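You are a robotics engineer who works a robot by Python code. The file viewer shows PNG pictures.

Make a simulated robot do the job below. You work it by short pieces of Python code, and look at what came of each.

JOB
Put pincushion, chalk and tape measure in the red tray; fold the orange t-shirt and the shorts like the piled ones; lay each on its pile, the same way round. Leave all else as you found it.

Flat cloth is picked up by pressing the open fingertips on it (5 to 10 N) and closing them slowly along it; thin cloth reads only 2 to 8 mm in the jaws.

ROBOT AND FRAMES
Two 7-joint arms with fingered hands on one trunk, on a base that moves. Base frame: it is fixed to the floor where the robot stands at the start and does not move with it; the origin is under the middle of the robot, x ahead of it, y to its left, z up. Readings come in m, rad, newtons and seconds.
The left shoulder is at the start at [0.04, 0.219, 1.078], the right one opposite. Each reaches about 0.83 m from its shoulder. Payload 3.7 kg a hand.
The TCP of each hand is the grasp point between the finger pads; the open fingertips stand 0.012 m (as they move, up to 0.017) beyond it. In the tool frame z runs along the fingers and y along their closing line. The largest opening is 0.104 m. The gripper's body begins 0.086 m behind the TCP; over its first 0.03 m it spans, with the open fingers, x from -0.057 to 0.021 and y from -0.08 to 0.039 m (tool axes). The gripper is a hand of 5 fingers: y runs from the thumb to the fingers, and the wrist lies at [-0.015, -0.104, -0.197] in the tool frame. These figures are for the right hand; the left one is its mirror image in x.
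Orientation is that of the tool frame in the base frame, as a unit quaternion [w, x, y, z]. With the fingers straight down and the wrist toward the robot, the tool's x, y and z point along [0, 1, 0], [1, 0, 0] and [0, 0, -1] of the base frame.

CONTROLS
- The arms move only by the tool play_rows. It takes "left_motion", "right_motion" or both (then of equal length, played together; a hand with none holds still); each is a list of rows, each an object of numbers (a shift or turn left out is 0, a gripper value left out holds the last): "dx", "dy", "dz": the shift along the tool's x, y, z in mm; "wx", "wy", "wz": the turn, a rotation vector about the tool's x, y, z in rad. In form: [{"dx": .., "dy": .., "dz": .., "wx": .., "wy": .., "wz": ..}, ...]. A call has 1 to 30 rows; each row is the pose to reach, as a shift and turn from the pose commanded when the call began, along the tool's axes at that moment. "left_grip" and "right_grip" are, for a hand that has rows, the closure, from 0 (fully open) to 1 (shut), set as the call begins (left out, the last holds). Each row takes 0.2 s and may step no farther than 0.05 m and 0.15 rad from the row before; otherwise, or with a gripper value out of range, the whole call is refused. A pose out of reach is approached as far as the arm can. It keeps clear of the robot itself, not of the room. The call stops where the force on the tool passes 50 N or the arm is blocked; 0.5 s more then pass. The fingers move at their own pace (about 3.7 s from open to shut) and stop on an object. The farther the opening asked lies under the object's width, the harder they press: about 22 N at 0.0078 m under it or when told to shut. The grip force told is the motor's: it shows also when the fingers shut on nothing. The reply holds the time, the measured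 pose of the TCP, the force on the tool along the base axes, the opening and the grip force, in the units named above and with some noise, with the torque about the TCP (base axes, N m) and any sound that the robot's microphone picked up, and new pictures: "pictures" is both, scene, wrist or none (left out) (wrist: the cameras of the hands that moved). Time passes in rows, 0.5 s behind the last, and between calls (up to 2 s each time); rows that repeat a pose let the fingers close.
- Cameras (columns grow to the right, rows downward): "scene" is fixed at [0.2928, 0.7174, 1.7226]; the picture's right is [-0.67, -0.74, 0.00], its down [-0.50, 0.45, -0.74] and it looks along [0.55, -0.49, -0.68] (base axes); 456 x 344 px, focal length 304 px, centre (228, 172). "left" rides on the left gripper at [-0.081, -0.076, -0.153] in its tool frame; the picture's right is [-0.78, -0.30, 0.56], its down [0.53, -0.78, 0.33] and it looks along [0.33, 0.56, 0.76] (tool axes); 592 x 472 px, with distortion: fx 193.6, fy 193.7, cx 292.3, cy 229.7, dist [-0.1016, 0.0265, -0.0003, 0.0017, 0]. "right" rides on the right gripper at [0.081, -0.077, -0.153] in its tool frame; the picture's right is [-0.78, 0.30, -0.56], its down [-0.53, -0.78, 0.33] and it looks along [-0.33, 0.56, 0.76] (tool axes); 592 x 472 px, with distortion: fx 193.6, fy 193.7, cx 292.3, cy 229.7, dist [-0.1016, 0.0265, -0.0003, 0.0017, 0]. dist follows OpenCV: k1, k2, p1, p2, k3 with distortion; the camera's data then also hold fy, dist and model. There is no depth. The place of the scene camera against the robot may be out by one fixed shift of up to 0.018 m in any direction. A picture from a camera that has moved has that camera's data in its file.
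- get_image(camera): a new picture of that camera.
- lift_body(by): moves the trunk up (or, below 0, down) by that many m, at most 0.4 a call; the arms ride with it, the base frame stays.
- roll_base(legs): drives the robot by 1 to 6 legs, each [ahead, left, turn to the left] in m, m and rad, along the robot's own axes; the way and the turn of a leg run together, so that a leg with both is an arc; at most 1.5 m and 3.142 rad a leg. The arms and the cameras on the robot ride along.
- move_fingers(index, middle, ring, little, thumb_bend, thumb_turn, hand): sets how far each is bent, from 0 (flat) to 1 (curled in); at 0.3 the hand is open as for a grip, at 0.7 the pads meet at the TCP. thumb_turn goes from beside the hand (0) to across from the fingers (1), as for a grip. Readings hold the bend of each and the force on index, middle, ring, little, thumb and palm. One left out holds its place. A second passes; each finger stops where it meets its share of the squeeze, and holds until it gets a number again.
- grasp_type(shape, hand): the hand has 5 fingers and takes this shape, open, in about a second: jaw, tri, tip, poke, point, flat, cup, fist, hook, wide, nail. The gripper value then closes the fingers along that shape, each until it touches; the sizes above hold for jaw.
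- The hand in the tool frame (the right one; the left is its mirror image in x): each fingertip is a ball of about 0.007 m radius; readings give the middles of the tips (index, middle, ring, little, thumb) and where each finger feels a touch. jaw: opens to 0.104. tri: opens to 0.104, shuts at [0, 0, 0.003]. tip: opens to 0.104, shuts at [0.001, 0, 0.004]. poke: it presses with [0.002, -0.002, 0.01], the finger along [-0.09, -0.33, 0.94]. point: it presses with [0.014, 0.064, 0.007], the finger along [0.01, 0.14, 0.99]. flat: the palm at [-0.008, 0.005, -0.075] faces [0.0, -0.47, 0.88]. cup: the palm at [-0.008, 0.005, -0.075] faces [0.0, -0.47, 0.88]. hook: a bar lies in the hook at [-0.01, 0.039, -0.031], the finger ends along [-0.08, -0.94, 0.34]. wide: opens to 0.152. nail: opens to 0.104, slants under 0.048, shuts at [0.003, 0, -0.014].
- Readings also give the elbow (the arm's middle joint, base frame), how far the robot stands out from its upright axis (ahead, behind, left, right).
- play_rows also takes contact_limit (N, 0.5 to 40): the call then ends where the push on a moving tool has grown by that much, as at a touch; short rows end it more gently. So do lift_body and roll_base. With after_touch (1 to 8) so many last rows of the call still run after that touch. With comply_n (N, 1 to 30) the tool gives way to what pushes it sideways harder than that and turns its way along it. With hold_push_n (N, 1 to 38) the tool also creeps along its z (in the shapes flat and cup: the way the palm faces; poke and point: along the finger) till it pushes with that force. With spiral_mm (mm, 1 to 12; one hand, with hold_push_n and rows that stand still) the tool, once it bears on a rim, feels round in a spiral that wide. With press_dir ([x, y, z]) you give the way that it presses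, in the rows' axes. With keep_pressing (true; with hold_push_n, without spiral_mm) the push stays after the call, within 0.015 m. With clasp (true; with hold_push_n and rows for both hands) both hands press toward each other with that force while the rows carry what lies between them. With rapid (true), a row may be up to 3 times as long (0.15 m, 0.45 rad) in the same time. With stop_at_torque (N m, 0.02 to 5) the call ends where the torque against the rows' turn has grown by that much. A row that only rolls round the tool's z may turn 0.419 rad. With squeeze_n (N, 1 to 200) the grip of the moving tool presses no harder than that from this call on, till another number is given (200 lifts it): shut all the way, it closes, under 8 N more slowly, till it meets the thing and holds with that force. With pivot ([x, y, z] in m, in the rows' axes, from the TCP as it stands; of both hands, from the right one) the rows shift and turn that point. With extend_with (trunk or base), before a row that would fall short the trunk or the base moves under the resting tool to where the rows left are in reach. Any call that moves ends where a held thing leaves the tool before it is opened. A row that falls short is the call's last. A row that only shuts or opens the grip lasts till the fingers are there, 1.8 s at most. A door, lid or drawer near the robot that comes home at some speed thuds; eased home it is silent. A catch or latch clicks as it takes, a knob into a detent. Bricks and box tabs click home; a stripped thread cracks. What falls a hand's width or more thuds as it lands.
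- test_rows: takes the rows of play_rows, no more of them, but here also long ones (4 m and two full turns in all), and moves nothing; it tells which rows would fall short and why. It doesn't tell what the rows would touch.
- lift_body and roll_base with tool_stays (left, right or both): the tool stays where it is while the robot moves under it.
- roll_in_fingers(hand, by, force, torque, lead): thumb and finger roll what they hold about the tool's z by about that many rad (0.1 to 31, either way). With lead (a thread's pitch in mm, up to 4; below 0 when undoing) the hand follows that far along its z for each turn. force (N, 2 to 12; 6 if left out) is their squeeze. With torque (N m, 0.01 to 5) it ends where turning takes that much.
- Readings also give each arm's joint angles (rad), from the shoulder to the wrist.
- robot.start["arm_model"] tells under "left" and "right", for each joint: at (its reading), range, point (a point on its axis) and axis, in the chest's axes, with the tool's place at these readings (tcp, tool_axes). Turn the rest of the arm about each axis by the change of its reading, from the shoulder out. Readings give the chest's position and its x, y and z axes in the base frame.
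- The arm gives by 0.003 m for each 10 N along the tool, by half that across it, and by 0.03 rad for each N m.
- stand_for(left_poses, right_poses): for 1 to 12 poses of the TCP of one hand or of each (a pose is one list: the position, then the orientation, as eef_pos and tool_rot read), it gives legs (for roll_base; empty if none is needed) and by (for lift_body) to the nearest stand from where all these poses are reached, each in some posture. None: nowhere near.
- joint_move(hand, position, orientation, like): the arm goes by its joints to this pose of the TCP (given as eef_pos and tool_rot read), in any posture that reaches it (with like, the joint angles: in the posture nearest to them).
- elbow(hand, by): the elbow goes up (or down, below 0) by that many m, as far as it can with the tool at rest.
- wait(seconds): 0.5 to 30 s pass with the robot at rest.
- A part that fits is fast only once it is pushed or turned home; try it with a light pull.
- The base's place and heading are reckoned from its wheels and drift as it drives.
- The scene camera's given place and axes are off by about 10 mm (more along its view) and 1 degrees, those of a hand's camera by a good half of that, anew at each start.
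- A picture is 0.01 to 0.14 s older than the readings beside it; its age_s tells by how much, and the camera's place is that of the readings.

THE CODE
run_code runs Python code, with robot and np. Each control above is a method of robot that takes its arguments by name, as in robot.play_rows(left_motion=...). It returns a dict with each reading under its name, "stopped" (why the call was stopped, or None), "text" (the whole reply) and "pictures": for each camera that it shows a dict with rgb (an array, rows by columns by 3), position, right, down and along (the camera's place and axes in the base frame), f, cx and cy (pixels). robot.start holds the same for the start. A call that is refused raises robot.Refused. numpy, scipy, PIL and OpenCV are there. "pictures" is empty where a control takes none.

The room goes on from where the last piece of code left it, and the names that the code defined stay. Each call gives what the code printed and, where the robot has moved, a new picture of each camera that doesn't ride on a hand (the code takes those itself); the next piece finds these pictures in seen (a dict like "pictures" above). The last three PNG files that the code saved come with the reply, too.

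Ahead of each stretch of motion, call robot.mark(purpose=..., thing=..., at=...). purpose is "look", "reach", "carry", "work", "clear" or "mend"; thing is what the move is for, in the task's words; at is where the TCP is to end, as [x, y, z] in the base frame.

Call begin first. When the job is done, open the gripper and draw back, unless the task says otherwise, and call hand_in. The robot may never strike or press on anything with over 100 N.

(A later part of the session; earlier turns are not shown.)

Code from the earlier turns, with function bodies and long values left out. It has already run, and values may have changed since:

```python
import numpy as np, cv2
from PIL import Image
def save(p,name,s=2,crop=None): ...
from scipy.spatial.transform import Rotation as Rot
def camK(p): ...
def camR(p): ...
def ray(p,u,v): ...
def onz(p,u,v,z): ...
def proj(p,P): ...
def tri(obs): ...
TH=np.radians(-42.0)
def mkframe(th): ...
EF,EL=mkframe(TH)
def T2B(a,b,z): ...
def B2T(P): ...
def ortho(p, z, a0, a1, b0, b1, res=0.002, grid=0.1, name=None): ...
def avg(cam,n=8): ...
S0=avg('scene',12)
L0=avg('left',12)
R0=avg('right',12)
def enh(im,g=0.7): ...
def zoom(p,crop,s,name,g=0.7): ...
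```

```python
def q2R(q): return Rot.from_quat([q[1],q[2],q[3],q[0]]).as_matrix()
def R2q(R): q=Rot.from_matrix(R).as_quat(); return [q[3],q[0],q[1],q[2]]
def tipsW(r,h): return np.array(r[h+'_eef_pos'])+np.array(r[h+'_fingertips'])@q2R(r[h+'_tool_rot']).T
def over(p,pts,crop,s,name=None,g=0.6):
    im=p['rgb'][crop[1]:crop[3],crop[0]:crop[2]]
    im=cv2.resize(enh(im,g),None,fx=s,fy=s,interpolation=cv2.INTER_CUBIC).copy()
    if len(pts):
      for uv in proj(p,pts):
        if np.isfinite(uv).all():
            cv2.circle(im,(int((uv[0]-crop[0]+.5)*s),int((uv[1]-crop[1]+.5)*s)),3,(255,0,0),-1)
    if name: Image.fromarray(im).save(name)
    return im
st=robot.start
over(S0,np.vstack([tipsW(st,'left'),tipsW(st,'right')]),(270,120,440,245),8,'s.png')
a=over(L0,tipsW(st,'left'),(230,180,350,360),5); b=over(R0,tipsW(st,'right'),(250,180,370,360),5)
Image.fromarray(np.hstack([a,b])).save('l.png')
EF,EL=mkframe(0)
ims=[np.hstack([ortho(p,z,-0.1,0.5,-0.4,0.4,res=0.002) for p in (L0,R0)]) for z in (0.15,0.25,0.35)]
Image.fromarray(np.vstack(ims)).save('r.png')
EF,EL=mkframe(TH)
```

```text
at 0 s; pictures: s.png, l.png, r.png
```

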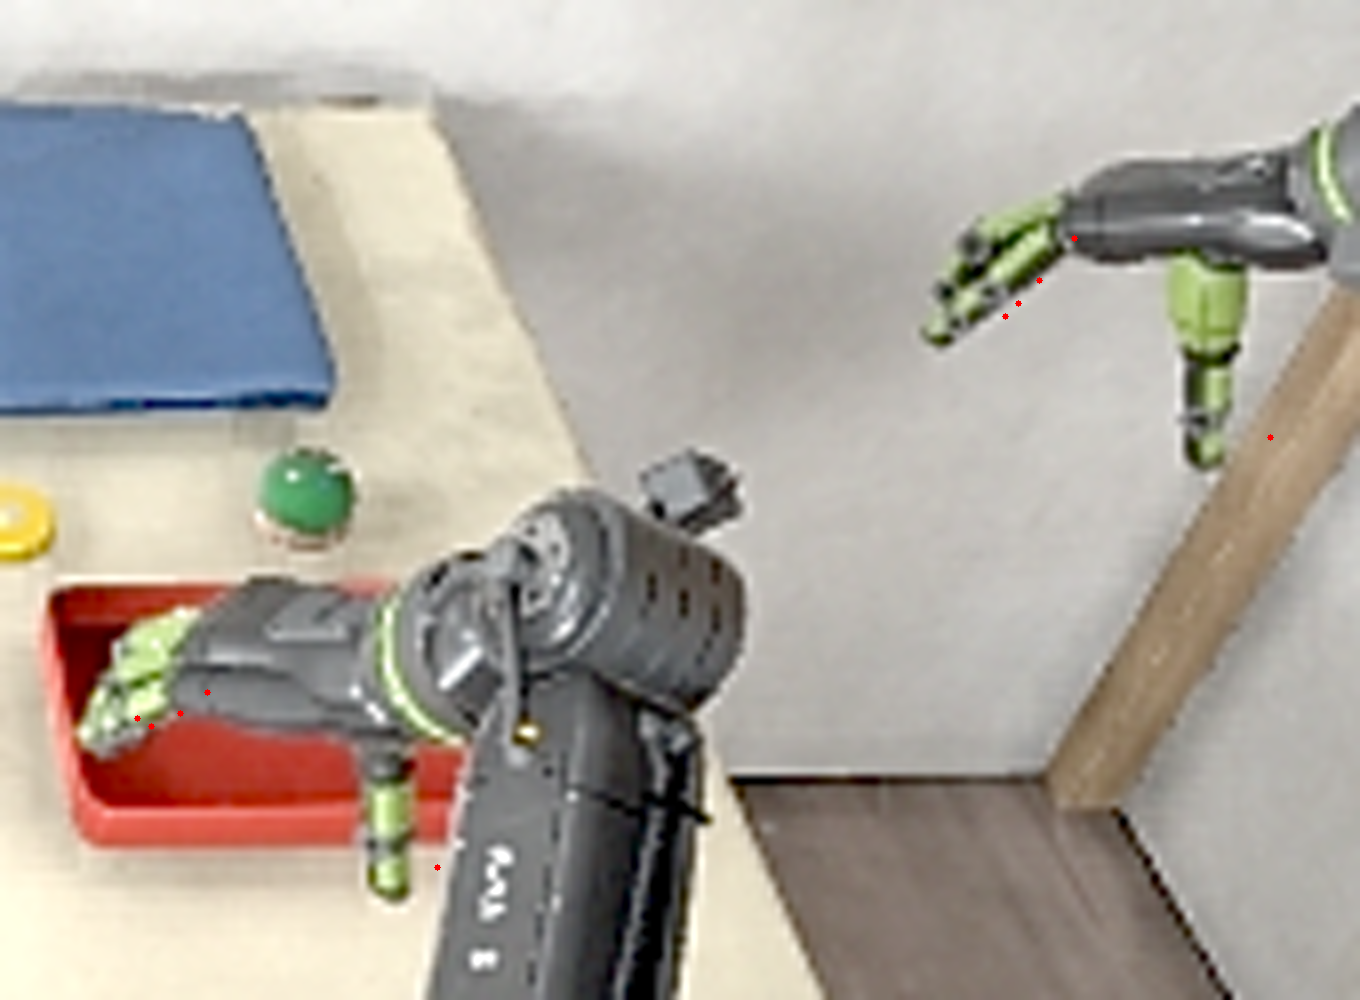

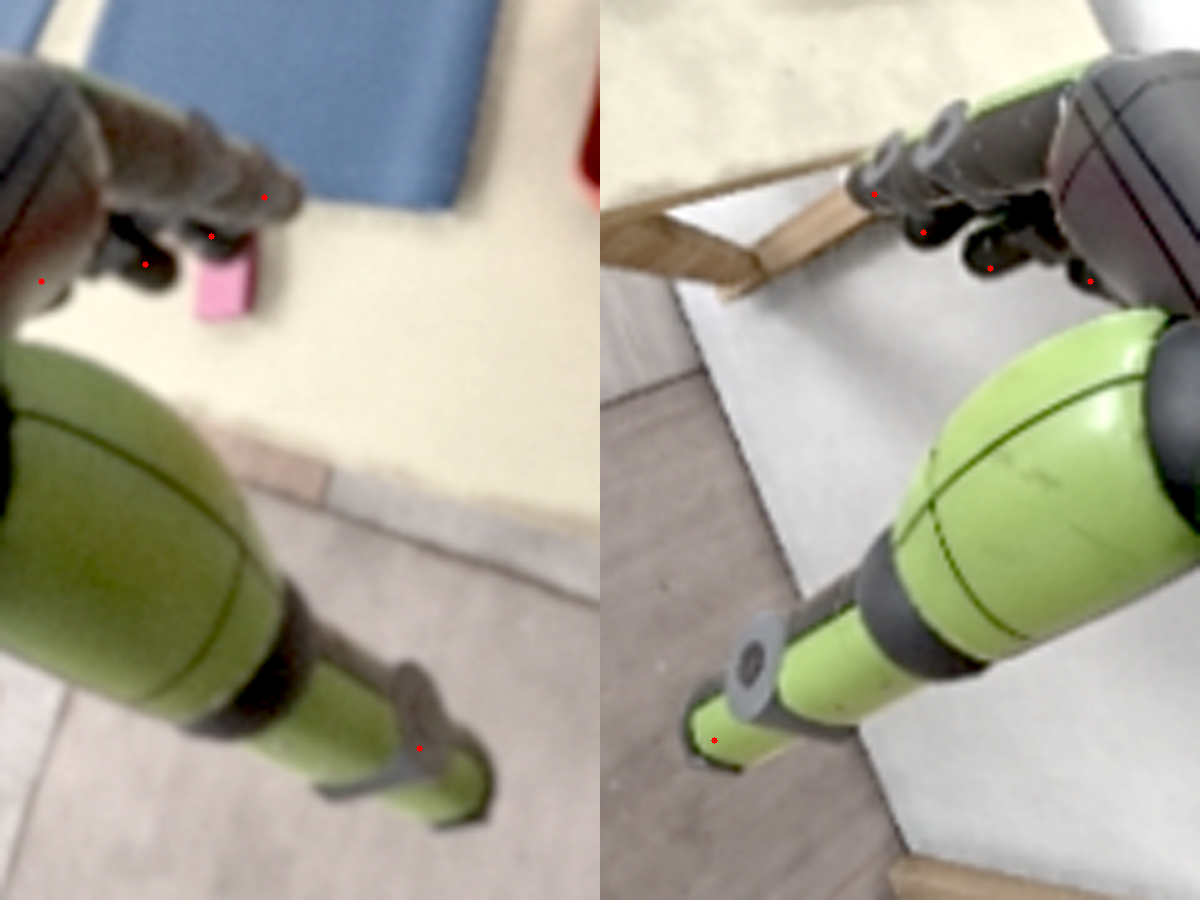

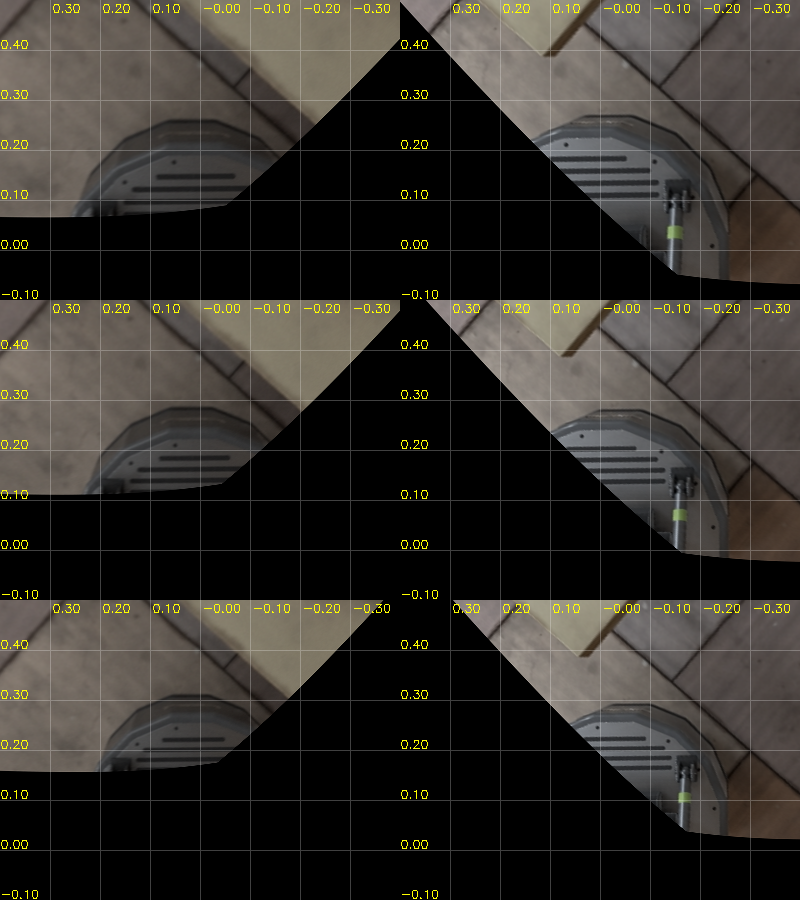

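```python
zoom(L0,(180,60,380,260),6,'l.png',0.8)
zoom(R0,(20,0,300,110),5,'r.png',0.8)
zoom(R0,(40,150,240,290),6,'s.png',0.8)
```

```text
at 0 s; pictures: l.png, r.png, s.png
```

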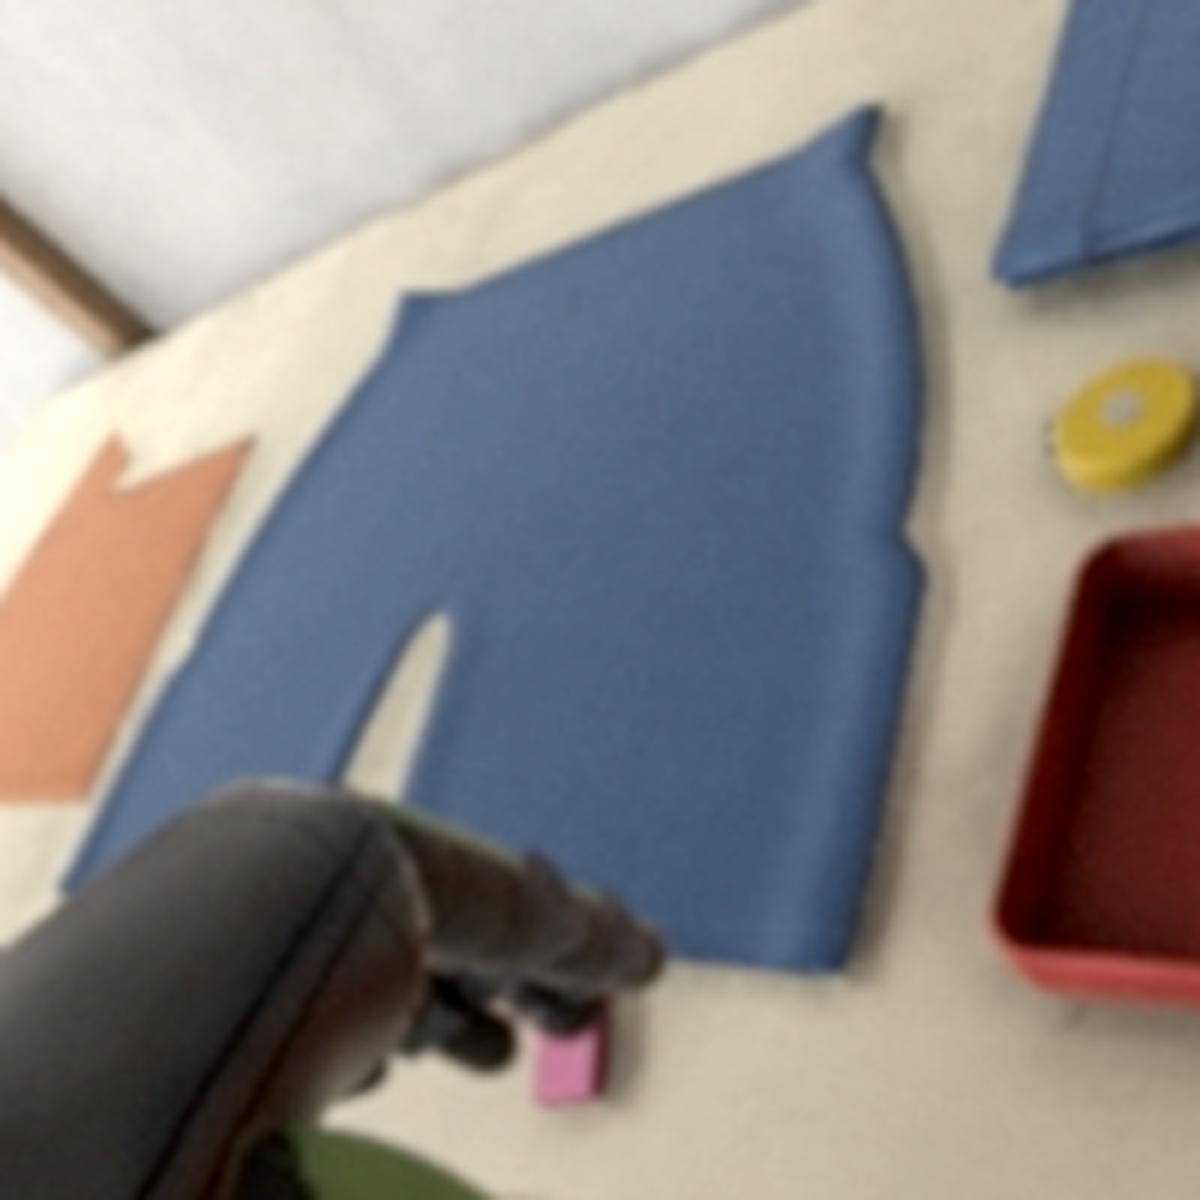

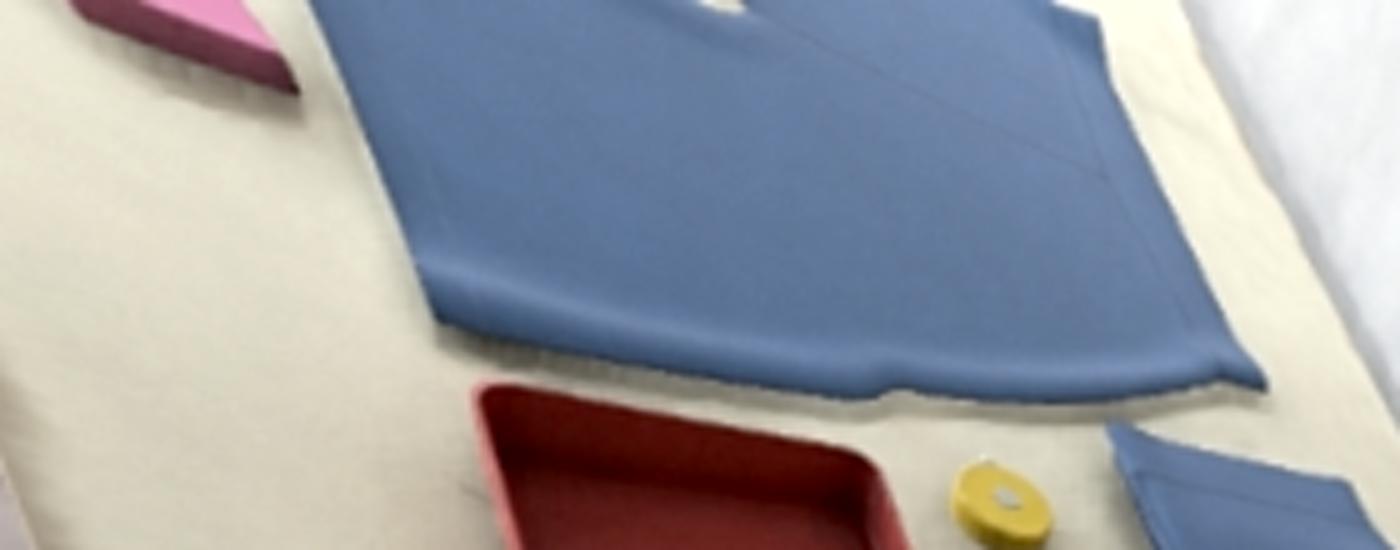

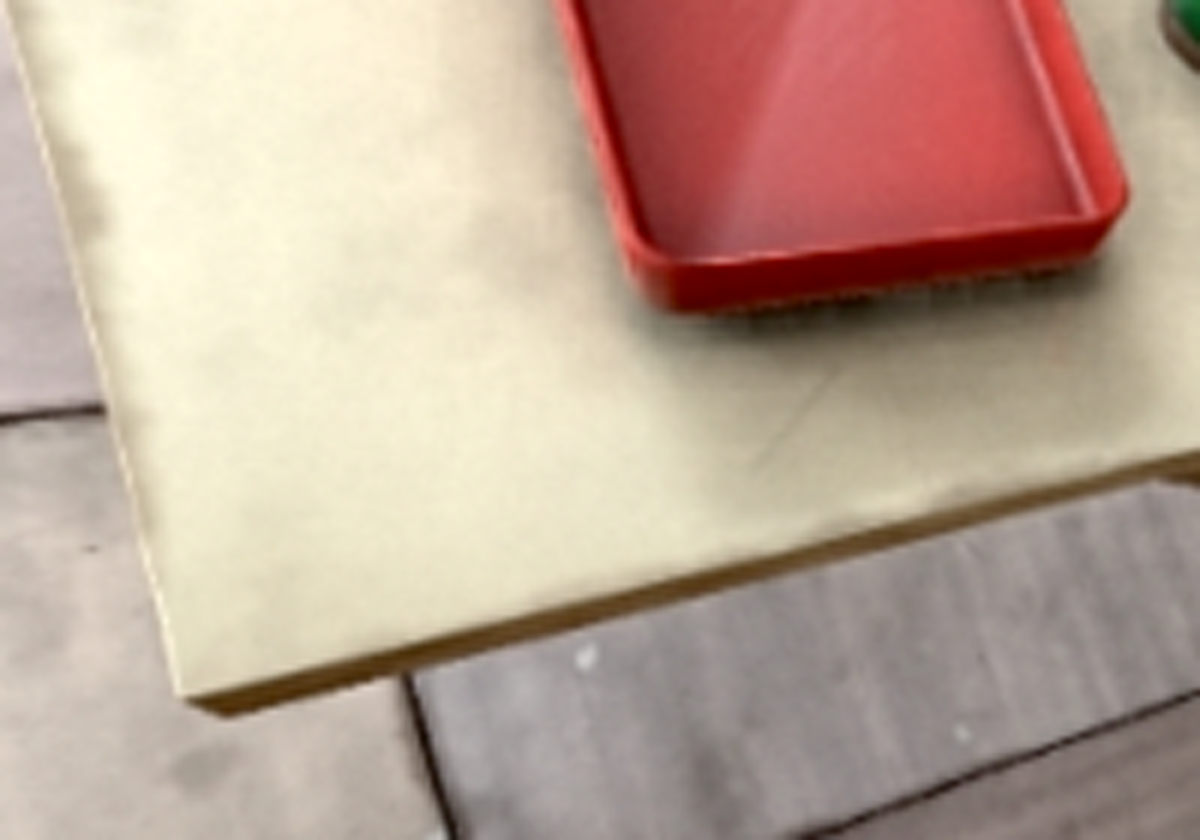

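```python
from scipy.optimize import least_squares
def px(crop,s): return lambda X,Y:(crop[0]+X/s-0.5,crop[1]+Y/s-0.5)
s1=px((235,120),11);s2=px((90,135),7);s3=px((0,135),8);s4=px((270,120),8);s0=px((0,0),3)
l1=px((330,0),6);l2=px((180,60),6);l3=px((100,110),8);l4=px((230,180),5)
r1=px((200,70),7);r2=px((20,0),5);r3=px((40,150),6);r4=px((250-120,180),5)
views={'S0':('scene',S0),'L0':('left',L0),'R0':('right',R0)}
OBS={
'tape':[('S0',s1(402,708)),('L0',l1(221,768)),('R0',r1(149,206))],
'p_nl':[('S0',s1(203,566)),('L0',l1(97,635)),('R0',r1(291,102))],
'p_wf':[('S0',s1(183,282)),('L0',l1(177,332)),('R0',r1(627,185))],
'p_notch':[('S0',s1(326,255)),('L0',l1(354,224)),('R0',r1(718,308))],
'p_hf':[('S0',s1(312,148)),('L0',l1(378,120)),('R0',r1(808,325))],
'p_fr':[('S0',s1(722,160)),('R0',r1(964,632))],
'pinblue':[('L0',l1(820,607)),('R0',r1(312,532))],
'pinw':[('L0',l1(877,562)),('R0',r1(350,558)),('S0',s1(850,640))],
'hemR':[('S0',s2(1220,640)),('L0',l2(848,972)),('R0',r2(438,321))],
'waistR':[('S0',s2(987,106)),('L0',l2(882,107)),('R0',r2(1268,388))],
'waistL':[('S0',s2(436,101)),('L0',l2(402,296)),('R0',r2(1099,18))],
'notchR':[('S0',s2(1140,400)),('L0',l2(905,530)),('R0',r2(893,388))],
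'hemL':[('S0',s2(70,655)),('L0',l2(60,890))],
'sh_hemfar':[('S0',s3(950,210)),('L0',l3(983,180))],
'sh_pitfar':[('S0',s3(512,215)),('L0',l3(793,252))],
'sh_slfar':[('S0',s3(447,116)),('L0',l3(793,175))],
'sh_pitnear':[('S0',s3(255,645)),('L0',l3(578,675))],
'tcorner':[('S0',s0(1126,751)),('R0',r3(180,697))],
}
FIX=[('S0',tipsW(st,'left')[4],s4(388,878),0.7),('S0',tipsW(st,'right')[4],s4(1205,450),0.7),('S0',tipsW(st,'right')[0],s4(938,332),0.7),
('L0',tipsW(st,'left')[4],l4(455,785),2),('L0',tipsW(st,'left')[0],l4(277,196),1.5),('L0',tipsW(st,'left')[1],l4(225,236),1.5),('L0',tipsW(st,'left')[2],l4(152,266),1.5),
('R0',tipsW(st,'right')[4],r4(722,733),2),('R0',tipsW(st,'right')[0],r4(870,185),1.5),('R0',tipsW(st,'right')[1],r4(926,225),1.5),('R0',tipsW(st,'right')[2],r4(987,253),1.5)]
def adj(p,c):
    q=dict(p);R=camR(p); U,_,Vt=np.linalg.svd(R);R=U@Vt
    q['position']=np.array(p['position'])+R.T@c[:3]
    R2=Rot.from_rotvec(c[3:6]).as_matrix()@R
    q['right'],q['down'],q['along']=R2; return q
CAL={'scene':np.zeros(6),'left':np.zeros(6),'right':np.zeros(6)}
def BA(verbose=True,ZP={}):
    names=list(OBS); X0=[tri([(adj(views[v][1],CAL[views[v][0]]),)+tuple(uv) for v,uv in OBS[n]])[0] for n in names]
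    x0=np.concatenate([CAL['scene'],CAL['left'],CAL['right']]+X0)
    def f(x,det=False):
        c={'scene':x[:6],'left':x[6:12],'right':x[12:18]}; V={k:adj(p,c[n]) for k,(n,p) in views.items()}
        res=[x[:3]/np.array([.01,.01,.015]),x[3:6]/.014,x[6:9]/.004,x[9:12]/.009,x[12:15]/.004,x[15:18]/.009];D={}
        for i,n in enumerate(names):
            X=x[18+3*i:21+3*i]
            for v,uv in OBS[n]:
                e=proj(V[v],X)[0]-uv; res.append(e/(0.5 if v[0]=='S' else 0.7)); D[n,v]=e.round(1)
            if n in ZP: res.append([(X[2]-ZP[n][0])/ZP[n][1]])
        for j,(v,X,uv,sg) in enumerate(FIX):
            e=proj(V[v],X)[0]-uv; res.append(e/sg); D['fix%d'%j,v]=e.round(1)
        return D if det else np.concatenate(res)
    o=least_squares(f,x0,loss='soft_l1',f_scale=2,x_scale=0.01); x=o.x
    CAL.update(scene=x[:6],left=x[6:12],right=x[12:18])
    PTS={n:x[18+3*i:21+3*i] for i,n in enumerate(names)}
    if verbose:
        print({k:v.round(4) for k,v in CAL.items()},o.cost)
        D=f(x,True)
        for n in names: print(n,B2T(PTS[n]).round(4),[ (k[1],D[k]) for k in D if k[0]==n])
        print([(k,D[k]) for k in D if k[0].startswith('fix')])
    return PTS
PTS=BA()
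```

```text
{'scene': array([ 0.0046, -0.0075, -0.0106, -0.0007, -0.0114, -0.0039]), 'left': array([-0.0049,  0.0009,  0.0053, -0.0094, -0.0078,  0.0106]), 'right': array([ 0.0003,  0.0009, -0.0008,  0.0064,  0.0025, -0.0009])} 17.83595346112803
tape [0.6859 0.52   0.7906] [('S0', array([-0.2, -0.2])), ('L0', array([0.3, 0.2])), ('R0', array([-0.1, -0.1]))]
p_nl [0.7691 0.5909 0.7938] [('S0', array([ 0.6, -0.5])), ('L0', array([-1.2,  0.4])), ('R0', array([0.1, 0.6]))]
p_wf [0.9527 0.5903 0.7991] [('S0', array([-0.1,  0.1])), ('L0', array([ 0.1, -0.1])), ('R0', array([-0. , -0.1]))]
p_notch [0.9816 0.5201 0.7958] [('S0', array([ 0.2, -0.5])), ('L0', array([-0. ,  0.3])), ('R0', array([-0., -0.]))]
p_hf [1.0523 0.5223 0.7966] [('S0', array([-0.3,  1.1])), ('L0', array([-0. , -0.4])), ('R0', array([ 0.3, -0. ]))]
p_fr [1.0474 0.3247 0.7999] [('S0', array([ 0. , -0.1])), ('R0', array([-0.1,  0. ]))]
pinblue [0.6859 0.3524 0.8121] [('L0', array([-0.1, -0.1])), ('R0', array([-0.2,  0.1]))]
pinw [0.6964 0.3418 0.8132] [('L0', array([ 0. , -0.2])), ('R0', array([-0., -0.])), ('S0', array([-0.2,  0.5]))]
hemR [0.464  0.5723 0.7788] [('S0', array([-0.,  0.])), ('L0', array([ 0.1, -0.2])), ('R0', array([-0.1,  0. ]))]
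waistR [0.9373 0.695  0.7824] [('S0', array([-0.2,  0.1])), ('L0', array([ 0.3, -0.4])), ('R0', array([-0.3, -0.1]))]
waistL [0.9379 1.0884 0.7876] [('S0', array([-0. ,  0.2])), ('L0', array([-0.1, -0.2])), ('R0', array([0.1, 0. ]))]
notchR [0.652  0.6039 0.778 ] [('S0', array([-0.1, -0.4])), ('L0', array([0.4, 0.7])), ('R0', array([ 0.2, -0.3]))]
hemL [0.458  1.2079 0.7799] [('S0', array([-0., -0.])), ('L0', array([0. , 0.1]))]
sh_hemfar [0.8588 1.2379 0.7783] [('S0', array([-0. ,  0.2])), ('L0', array([-0. , -0.3]))]
sh_pitfar [0.8646 1.5049 0.7729] [('S0', array([ 0. , -0.2])), ('L0', array([0.1, 0.4]))]
sh_slfar [0.952  1.5775 0.7785] [('S0', array([-0. ,  0.1])), ('L0', array([-0. , -0.3]))]
sh_pitnear [0.5228 1.4981 0.7816] [('S0', array([-0. , -0.1])), ('L0', array([0. , 0.2]))]
tcorner [0.3569 0.1752 0.774 ] [('S0', array([-0.2, -0.1])), ('R0', array([-0.1,  0.2]))]
[(('fix0', 'S0'), array([0.1, 0.2])), (('fix1', 'S0'), array([ 0., -0.])), (('fix2', 'S0'), array([ 1.2, -0.1])), (('fix3', 'L0'), array([-2.6, -2.9])), (('fix4', 'L0'), array([0.4, 0.8])), (('fix5', 'L0'), array([-0.2,  0.7])), (('fix6', 'L0'), array([0.7, 0.5])), (('fix7', 'R0'), array([-1.2, -1.5])), (('fix8', 'R0'), array([ 1. , -0.1])), (('fix9', 'R0'), array([-0.4, -0.5])), (('fix10', 'R0'), array([0.8, 1. ]))]
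at 0 s; pictures: none, as the robot has not moved
```

```python
ZT=0.774
def C(p,cam): return adj(p,CAL[cam])
ortho(C(S0,'scene'),ZT+0.004,0.3,1.15,0.1,1.8,res=0.0012,name='s.png')
a=ortho(C(L0,'left'),ZT+0.016,0.34,0.85,0.2,0.8,res=0.001,grid=0.05);b=ortho(C(R0,'right'),ZT+0.016,0.34,0.85,0.2,0.8,res=0.001,grid=0.05)
Image.fromarray(np.hstack([a,b])).save('l.png')
a=ortho(C(L0,'left'),ZT+0.04,0.34,0.85,0.2,0.8,res=0.001,grid=0.05);b=ortho(C(R0,'right'),ZT+0.04,0.34,0.85,0.2,0.8,res=0.001,grid=0.05)
Image.fromarray(np.hstack([a,b])).save('r.png')
AM=st['arm_model']
def fk(h,q,full=False):
    m=AM[h];R=np.eye(3);t=np.zeros(3);P=[];A=[]
    for i in range(7):
        p=np.array(m['point'][i]);a=np.array(m['axis'][i]);a=a/np.linalg.norm(a)
        P.append(R@p+t);A.append(R@a)
        Ri=Rot.from_rotvec(a*(q[i]-m['at'][i])).as_matrix()
        t=R@(p-Ri@p)+t;R=R@Ri
    tcp=R@np.array(m['tcp'])+t;TR=R@np.array(m['tool_axes']).T
    return (tcp,TR,np.array(P),np.array(A)) if full else (tcp,TR)
for h in ('left','right'):
    t,R,P,A=fk(h,st[h+'_joint angles'],True);print(t,R.round(2),np.linalg.norm(P[3]-P[1]),np.linalg.norm(P[5]-P[3]),R.T@(P[5]-t))
```

```text
[ 0.57722711  0.11448435 -0.11551891] [[-0.    1.   -0.  ]
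 [ 1.    0.    0.01]
 [ 0.01 -0.   -1.  ]] 0.3177989606864941 0.2933877484655774 [ 0.0150266  -0.10450959 -0.19720886]
[ 0.45861455 -0.32429973 -0.08072613] [[-0.  1.  0.]
 [ 1.  0.  0.]
 [ 0.  0. -1.]] 0.3177827728565939 0.2935163731955446 [-0.01497907 -0.10443428 -0.19723816]
at 0 s; pictures: s.png, l.png, r.png
```

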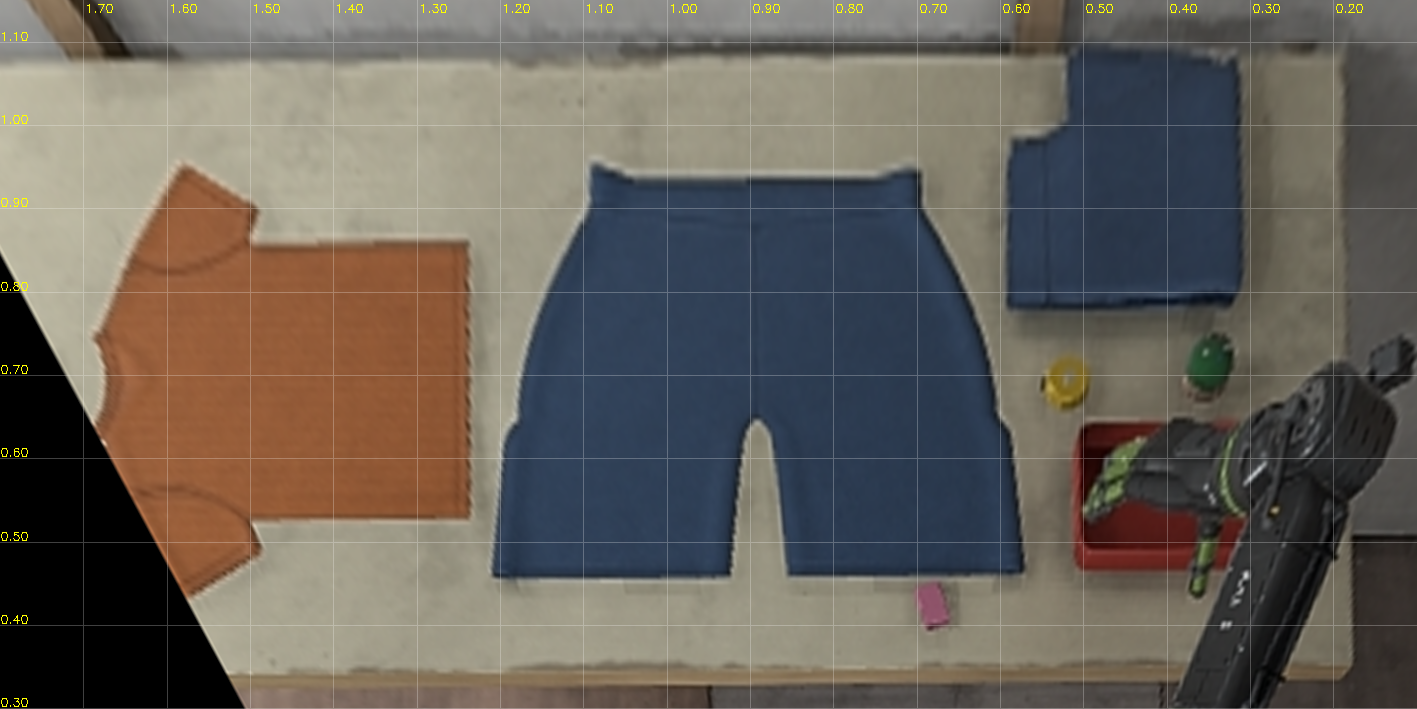

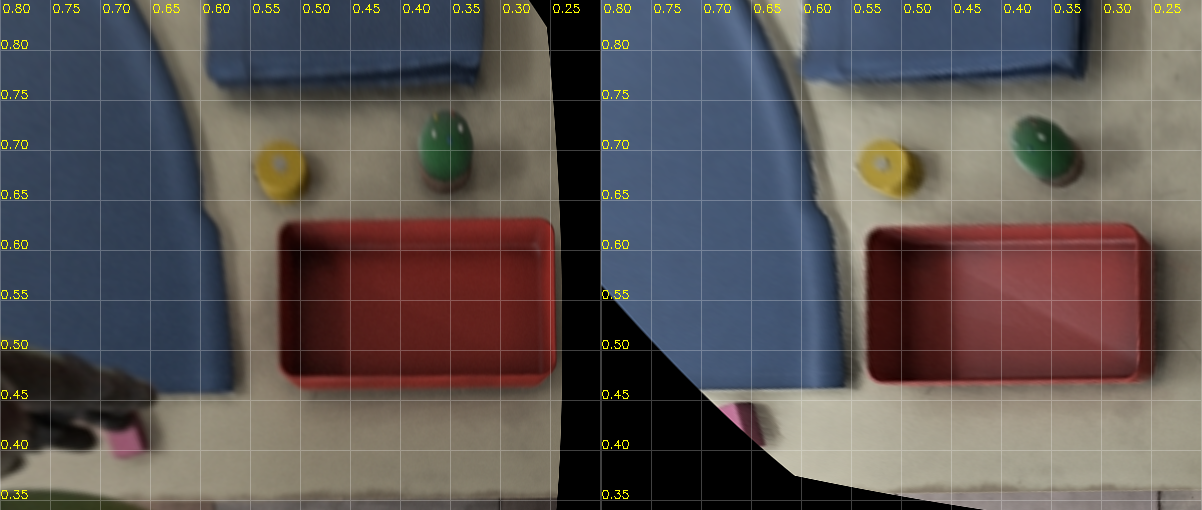

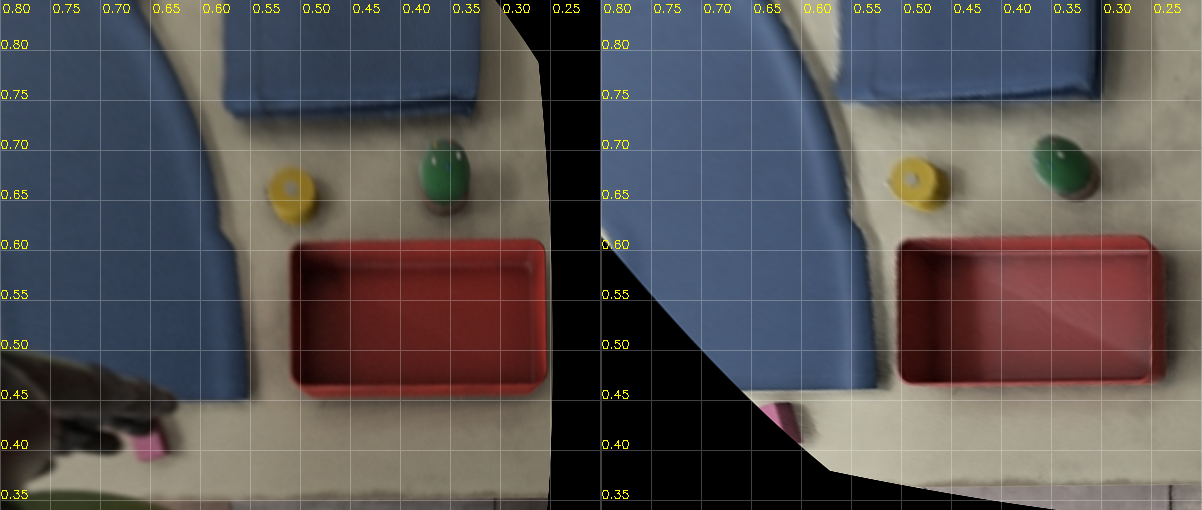

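```python
ortho(C(L0,'left'),0.0,-1.2,1.2,-0.6,3.6,res=0.003,grid=0.2,name='l.png')
ortho(C(S0,'scene'),0.0,-0.6,1.2,-0.6,2.6,res=0.003,grid=0.2,name='s.png')
RD=np.array([[0,1,0],[1,0,0],[0,0,-1.]])
def Rz(a): return Rot.from_rotvec([0,0,a]).as_matrix()
def ori(yaw,pitch=0,roll=0):
    # table-frame orientation; yaw: heading of tool y; pitch>0: fingers lean toward tool +y; roll>0: fingers lean toward tool +x
    return Rz(np.radians(yaw))@RD@Rot.from_rotvec([-np.radians(pitch),0,0]).as_matrix()@Rot.from_rotvec([0,np.radians(roll),0]).as_matrix()
print(ori(0,20).round(2),ori(0,0,20).round(2))
def ik(h,p,R,q0,it=60,reg=True):
    q=np.array(q0,float);rg=np.array(AM[h]['range'])
    for _ in range(it):
        t,TR,P,A=fk(h,q,True)
        e=np.concatenate([p-t,0.25*Rot.from_matrix(R@TR.T).as_rotvec()])
        if np.linalg.norm(e)<2e-4: break
        J=np.vstack([np.cross(A,t-P).T,0.25*A.T])
        m=np.minimum(q-rg[:,0],rg[:,1]-q);W=np.clip(m/0.4,0.05,1)
        dq=W*(J.T@np.linalg.solve((J*W)@J.T+2e-4*np.eye(6),e))
        dq*=min(1,0.3/np.abs(dq).max()); q=np.clip(q+dq,rg[:,0]+.02,rg[:,1]-.02)
    t,TR,P,A=fk(h,q,True)
    return q,np.linalg.norm(p-t),np.linalg.norm(Rot.from_matrix(R@TR.T).as_rotvec()),P
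def chain(h,stand,poses,q0,zc=1.078,n=6,show=True):
    # stand=(a,b,heading deg in table frame)
    Rb=Rz(np.radians(stand[2]));o=np.array([stand[0],stand[1],zc]);q=np.array(q0,float);rg=np.array(AM[h]['range'])
    for p,R in poses:
        pc=Rb.T@(np.array(p)-o);Rc=Rb.T@R;t0,R0_=fk(h,q);rv=Rot.from_matrix(Rc@R0_.T).as_rotvec();worst=0
        for s in np.linspace(0,1,n+1)[1:]:
            q,e,er,P=ik(h,t0+(pc-t0)*s,Rot.from_rotvec(rv*s).as_matrix()@R0_,q);worst=max(worst,e+0.25*er)
        if show: print(h[0],np.round(p,3),'err %.3f'%worst,'q',q.round(2),'marg %.2f'%np.minimum(q-rg[:,0],rg[:,1]-q).min(),'elbow',(Rb@P[3]+o).round(2))
    return q
qR=st['right_joint angles'];qL=st['left_joint angles']
for a0 in (0.10,):
    chain('right',(a0,0.5,0),[((0.693,0.352,0.88),ori(55)),((0.693,0.352,0.793),ori(55)),((0.54,0.32,0.8),ori(55)),((0.686,0.52,0.79),ori(60)),((0.54,0.39,0.8),ori(60))],qR)
    chain('left',(a0,0.5,0),[((0.42,0.68,0.88),ori(-75)),((0.42,0.68,0.79),ori(-75)),((0.53,0.45,0.8),ori(-60))],qL)
```

```text
[[ 0.    0.94  0.34]
 [ 1.    0.    0.  ]
 [ 0.    0.34 -0.94]] [[ 0.    1.    0.  ]
 [ 0.94  0.    0.34]
 [ 0.34  0.   -0.94]]
r [0.693 0.352 0.88 ] err 0.137 q [ 1.42  0.67 -1.31  1.38 -1.57  1.07 -2.98] marg 0.02 elbow [0.4  0.1  1.04]
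r [0.693 0.352 0.793] err 0.144 q [ 1.36  0.67 -1.5   1.36 -1.57  0.84 -2.98] marg 0.02 elbow [0.39 0.1  1.02]
r [0.54 0.32 0.8 ] err 0.028 q [ 2.09  0.86 -2.55  2.02 -1.57  0.28 -2.98] marg 0.02 elbow [0.33 0.05 1.17]
r [0.686 0.52  0.79 ] err 0.087 q [ 1.46  0.3  -1.69  1.22 -1.57  0.74 -2.98] marg 0.02 elbow [0.45 0.21 1.04]
r [0.54 0.39 0.8 ] err 0.001 q [ 1.97  0.71 -2.38  1.97 -1.59  0.33 -2.98] marg 0.02 elbow [0.37 0.08 1.16]
l [0.42 0.68 0.88] err 0.000 q [ 0.94  1.26 -0.86  2.34  1.7  -1.15 -0.33] marg 0.17 elbow [0.24 1.02 1.02]
l [0.42 0.68 0.79] err 0.000 q [ 0.74  1.25 -1.    2.29  1.49 -0.95 -0.42] marg 0.23 elbow [0.23 1.01 1.  ]
l [0.53 0.45 0.8 ] err 0.000 q [ 0.99  0.36 -1.15  1.85  0.93 -1.25  0.25] marg 0.66 elbow [0.4  0.81 0.92]
at 0 s; pictures: l.png, s.png
```

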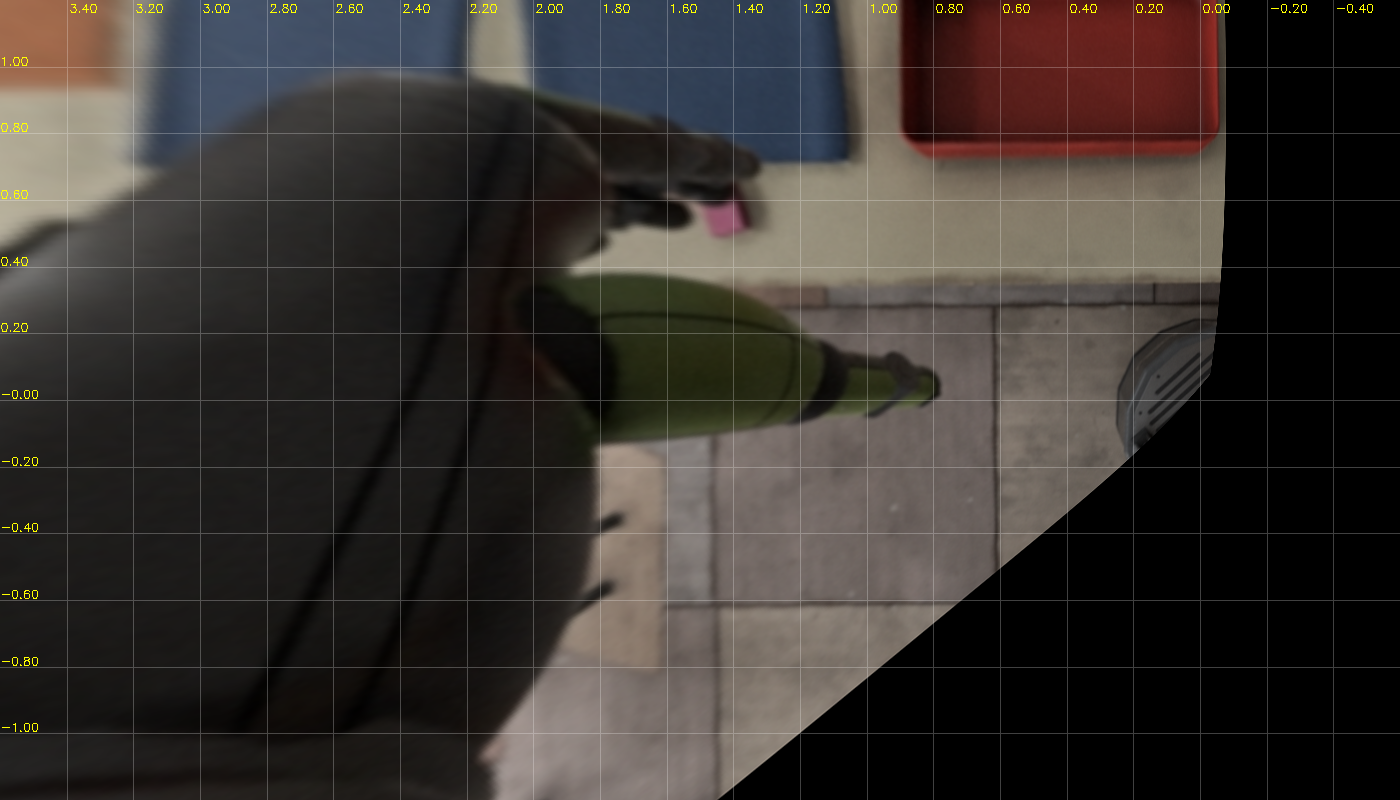

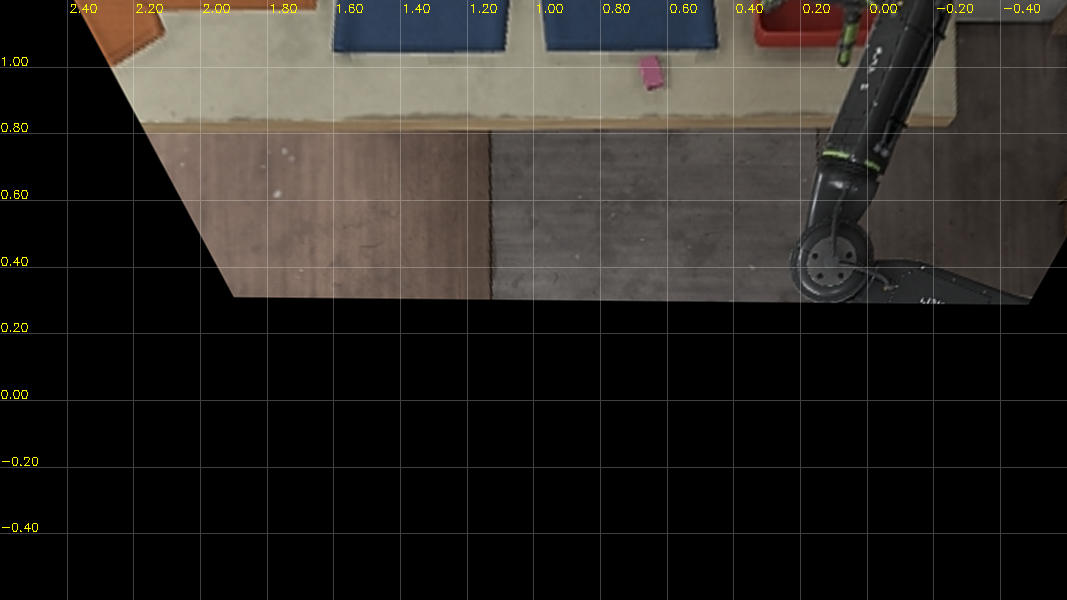

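```python
from scipy.interpolate import PchipInterpolator
RT=Rz(TH)   # table -> base
LAST=dict(st); CMD={}
def sync(h,r=None):
    r=r or LAST; CMD[h]=(RT.T@np.array(r[h+'_eef_pos']),RT.T@q2R(r[h+'_tool_rot']))
def meas(h,r=None):
    r=r or LAST; return RT.T@np.array(r[h+'_eef_pos']),RT.T@q2R(r[h+'_tool_rot'])
def ypr(R):
    e=Rot.from_matrix(RD.T@R).as_euler('ZXY',degrees=True); return np.array([-e[0],-e[1],e[2]])
def stand():
    x,y,t=LAST['robot x, y, heading'];p=RT.T@np.array([x,y,0]);return np.array([p[0],p[1],np.degrees(t-TH)])
def rep(r,hs=('left','right')):
    LAST.update({k:v for k,v in r.items() if k!='pictures'})
    print('t %.1f stopped:'%LAST['time'],r.get('stopped'),'stand',stand().round(3),'chest z',LAST['chest position'][2])
    for h in hs:
        p,R=meas(h);print(' ',h,p.round(4),'ypr',ypr(R).round(1),'F',(RT.T@np.array(LAST[h+'_ft_force'])).round(1),'open',LAST[h+'_opening'],'gf',LAST[h+'_gripper_force'],'ff',LAST[h+'_finger forces'],'q',np.round(LAST[h+'_joint angles'],2))
    known=('time','left_','right_','trunk travel','robot x','stands out','chest ')
    ex=[l for l in r['text'].split('\n') if not l.startswith(known)]
    if ex: print('  NOTE',ex)
    return r
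def mark(purpose,thing,p): robot.mark(purpose=purpose,thing=thing,at=[float(v) for v in (RT@np.array(p,float)).round(4)])
def leg_to(a,b,hd):
    s=stand();th=np.radians(hd-s[2]);d=Rz(-np.radians(s[2])-th/2)@np.array([a-s[0],b-s[1],0])/np.sinc(th/2/np.pi)
    return [float(d[0]),float(d[1]),float(th)]
def path(h,wps,step=0.035,rstep=0.11,n=None,ease=(True,True),start=None):
    p0,R0_=start or CMD[h];Ps=[p0];Vs=[np.zeros(3)]
    for p,R in wps:
        Ps.append(np.array(p,float));Vs.append(Vs[-1] if R is None else Rot.from_matrix(R0_.T@R).as_rotvec())
    Ps=np.array(Ps);Vs=np.array(Vs)
    d=np.maximum(np.maximum(np.linalg.norm(np.diff(Ps,axis=0),axis=1)/step,np.linalg.norm(np.diff(Vs,axis=0),axis=1)/rstep),1e-3)
    s=np.concatenate([[0],np.cumsum(d)]);f=PchipInterpolator(s,np.hstack([Ps,Vs]))
    ss=np.linspace(0,s[-1],400);X=f(ss)
    dd=np.maximum(np.linalg.norm(np.diff(X[:,:3],axis=0),axis=1)/step,np.linalg.norm(np.diff(X[:,3:],axis=0),axis=1)/rstep)+1e-9
    L=np.concatenate([[0],np.cumsum(dd)])
    n=n or min(30,int(np.ceil(L[-1]+0.9*sum(ease))));n=max(n,1)
    k=np.arange(n)+.5;v=np.ones(n)
    if ease[0]: v=np.minimum(v,(k+.3)/2.2)
    if ease[1]: v=np.minimum(v,(n-k+.3)/2.2)
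    u=np.cumsum(v)/v.sum()*L[-1];Y=f(np.interp(u,L,ss))
    return [(y[:3],R0_@Rot.from_rotvec(y[3:]).as_matrix()) for y in Y]
def torows(h,poses):
    p0,R0_=CMD[h];rows=[]
    for p,R in poses:
        d=R0_.T@(p-p0)*1000;w=Rot.from_matrix(R0_.T@R).as_rotvec()
        rows.append(dict(dx=float(d[0]),dy=float(d[1]),dz=float(d[2]),wx=float(w[0]),wy=float(w[1]),wz=float(w[2])))
    return rows
def G(o): return float(np.clip(1-o/0.104,0,1))
def play(left=None,right=None,lo=None,ro=None,test=False,**kw):
    a={};hs=[]
    for h,ps,o in (('left',left,lo),('right',right,ro)):
        if ps is not None:
            a[h+'_motion']=torows(h,ps);hs.append((h,ps))
            if o is not None and not test: a[h+'_grip']=G(o)
    if test:
        r=robot.test_rows(**a);print('TEST',r['text']);return r
    r=robot.play_rows(**a,**kw);rep(r,[h for h,_ in hs])
    for h,ps in hs:
        p,R=meas(h);e=np.linalg.norm(p-ps[-1][0]);er=np.linalg.norm(Rot.from_matrix(R.T@ps[-1][1]).as_rotvec())
        if r['stopped'] or 'hold_push_n' in kw or e>0.006 or er>0.04: sync(h);print('  resync',h,'off %.4f %.3f'%(e,er))
        else: CMD[h]=ps[-1]
    return r
def both(wl,wr,**kw):
    n=max(len(path('left',wl,**kw)),len(path('right',wr,**kw)));return dict(left=path('left',wl,n=n,**kw),right=path('right',wr,n=n,**kw))
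def hold(h,n): return [CMD[h]]*n
sync('left');sync('right');print(stand(),ypr(CMD['left'][1]),ypr(ori(20,10,5)))
lg=leg_to(0.10,0.50,0.5);print(lg)
mark('reach','pincushion',(0.56,0.18,0.997))
r=rep(robot.roll_base(legs=[lg]));sync('left');sync('right')
S1=avg('scene',6);L1=avg('left',6);R1=avg('right',6)
save(S1,'s.png',3);save(L1,'l.png');save(R1,'r.png')
```

```text
[ 1.48689018e-03 -1.35246353e-03  4.21145916e+01] [42.08218365 -0.24254325  0.56705336] [20. 10.  5.]
[0.2800712188590401, 0.44091353445651266, -0.7263116395776468]
t 3.4 stopped: None stand [0.1   0.509 0.403] chest z 1.0784
  left [0.6805 0.6245 0.9626] ypr [ 0.4 -0.3  0.7] F [0.1 0.1 0.1] open 0.1036 gf 0.0 ff [0.0, 0.0, 0.0, 0.0, 0.1, 0.0] q [ 1.41  0.48 -1.07  1.61  0.88 -1.64  0.92]
  right [0.5636 0.1848 0.9973] ypr [ 0.4 -0.2  0.4] F [0.1 0.1 0.1] open 0.1036 gf 0.1 ff [0.1, 0.0, 0.0, 0.0, 0.1, 0.0] q [ 1.13  1.15 -0.6   2.02 -1.93  1.66 -2.49]
at 3 s; pictures: scene, s.png, l.png, r.png
```

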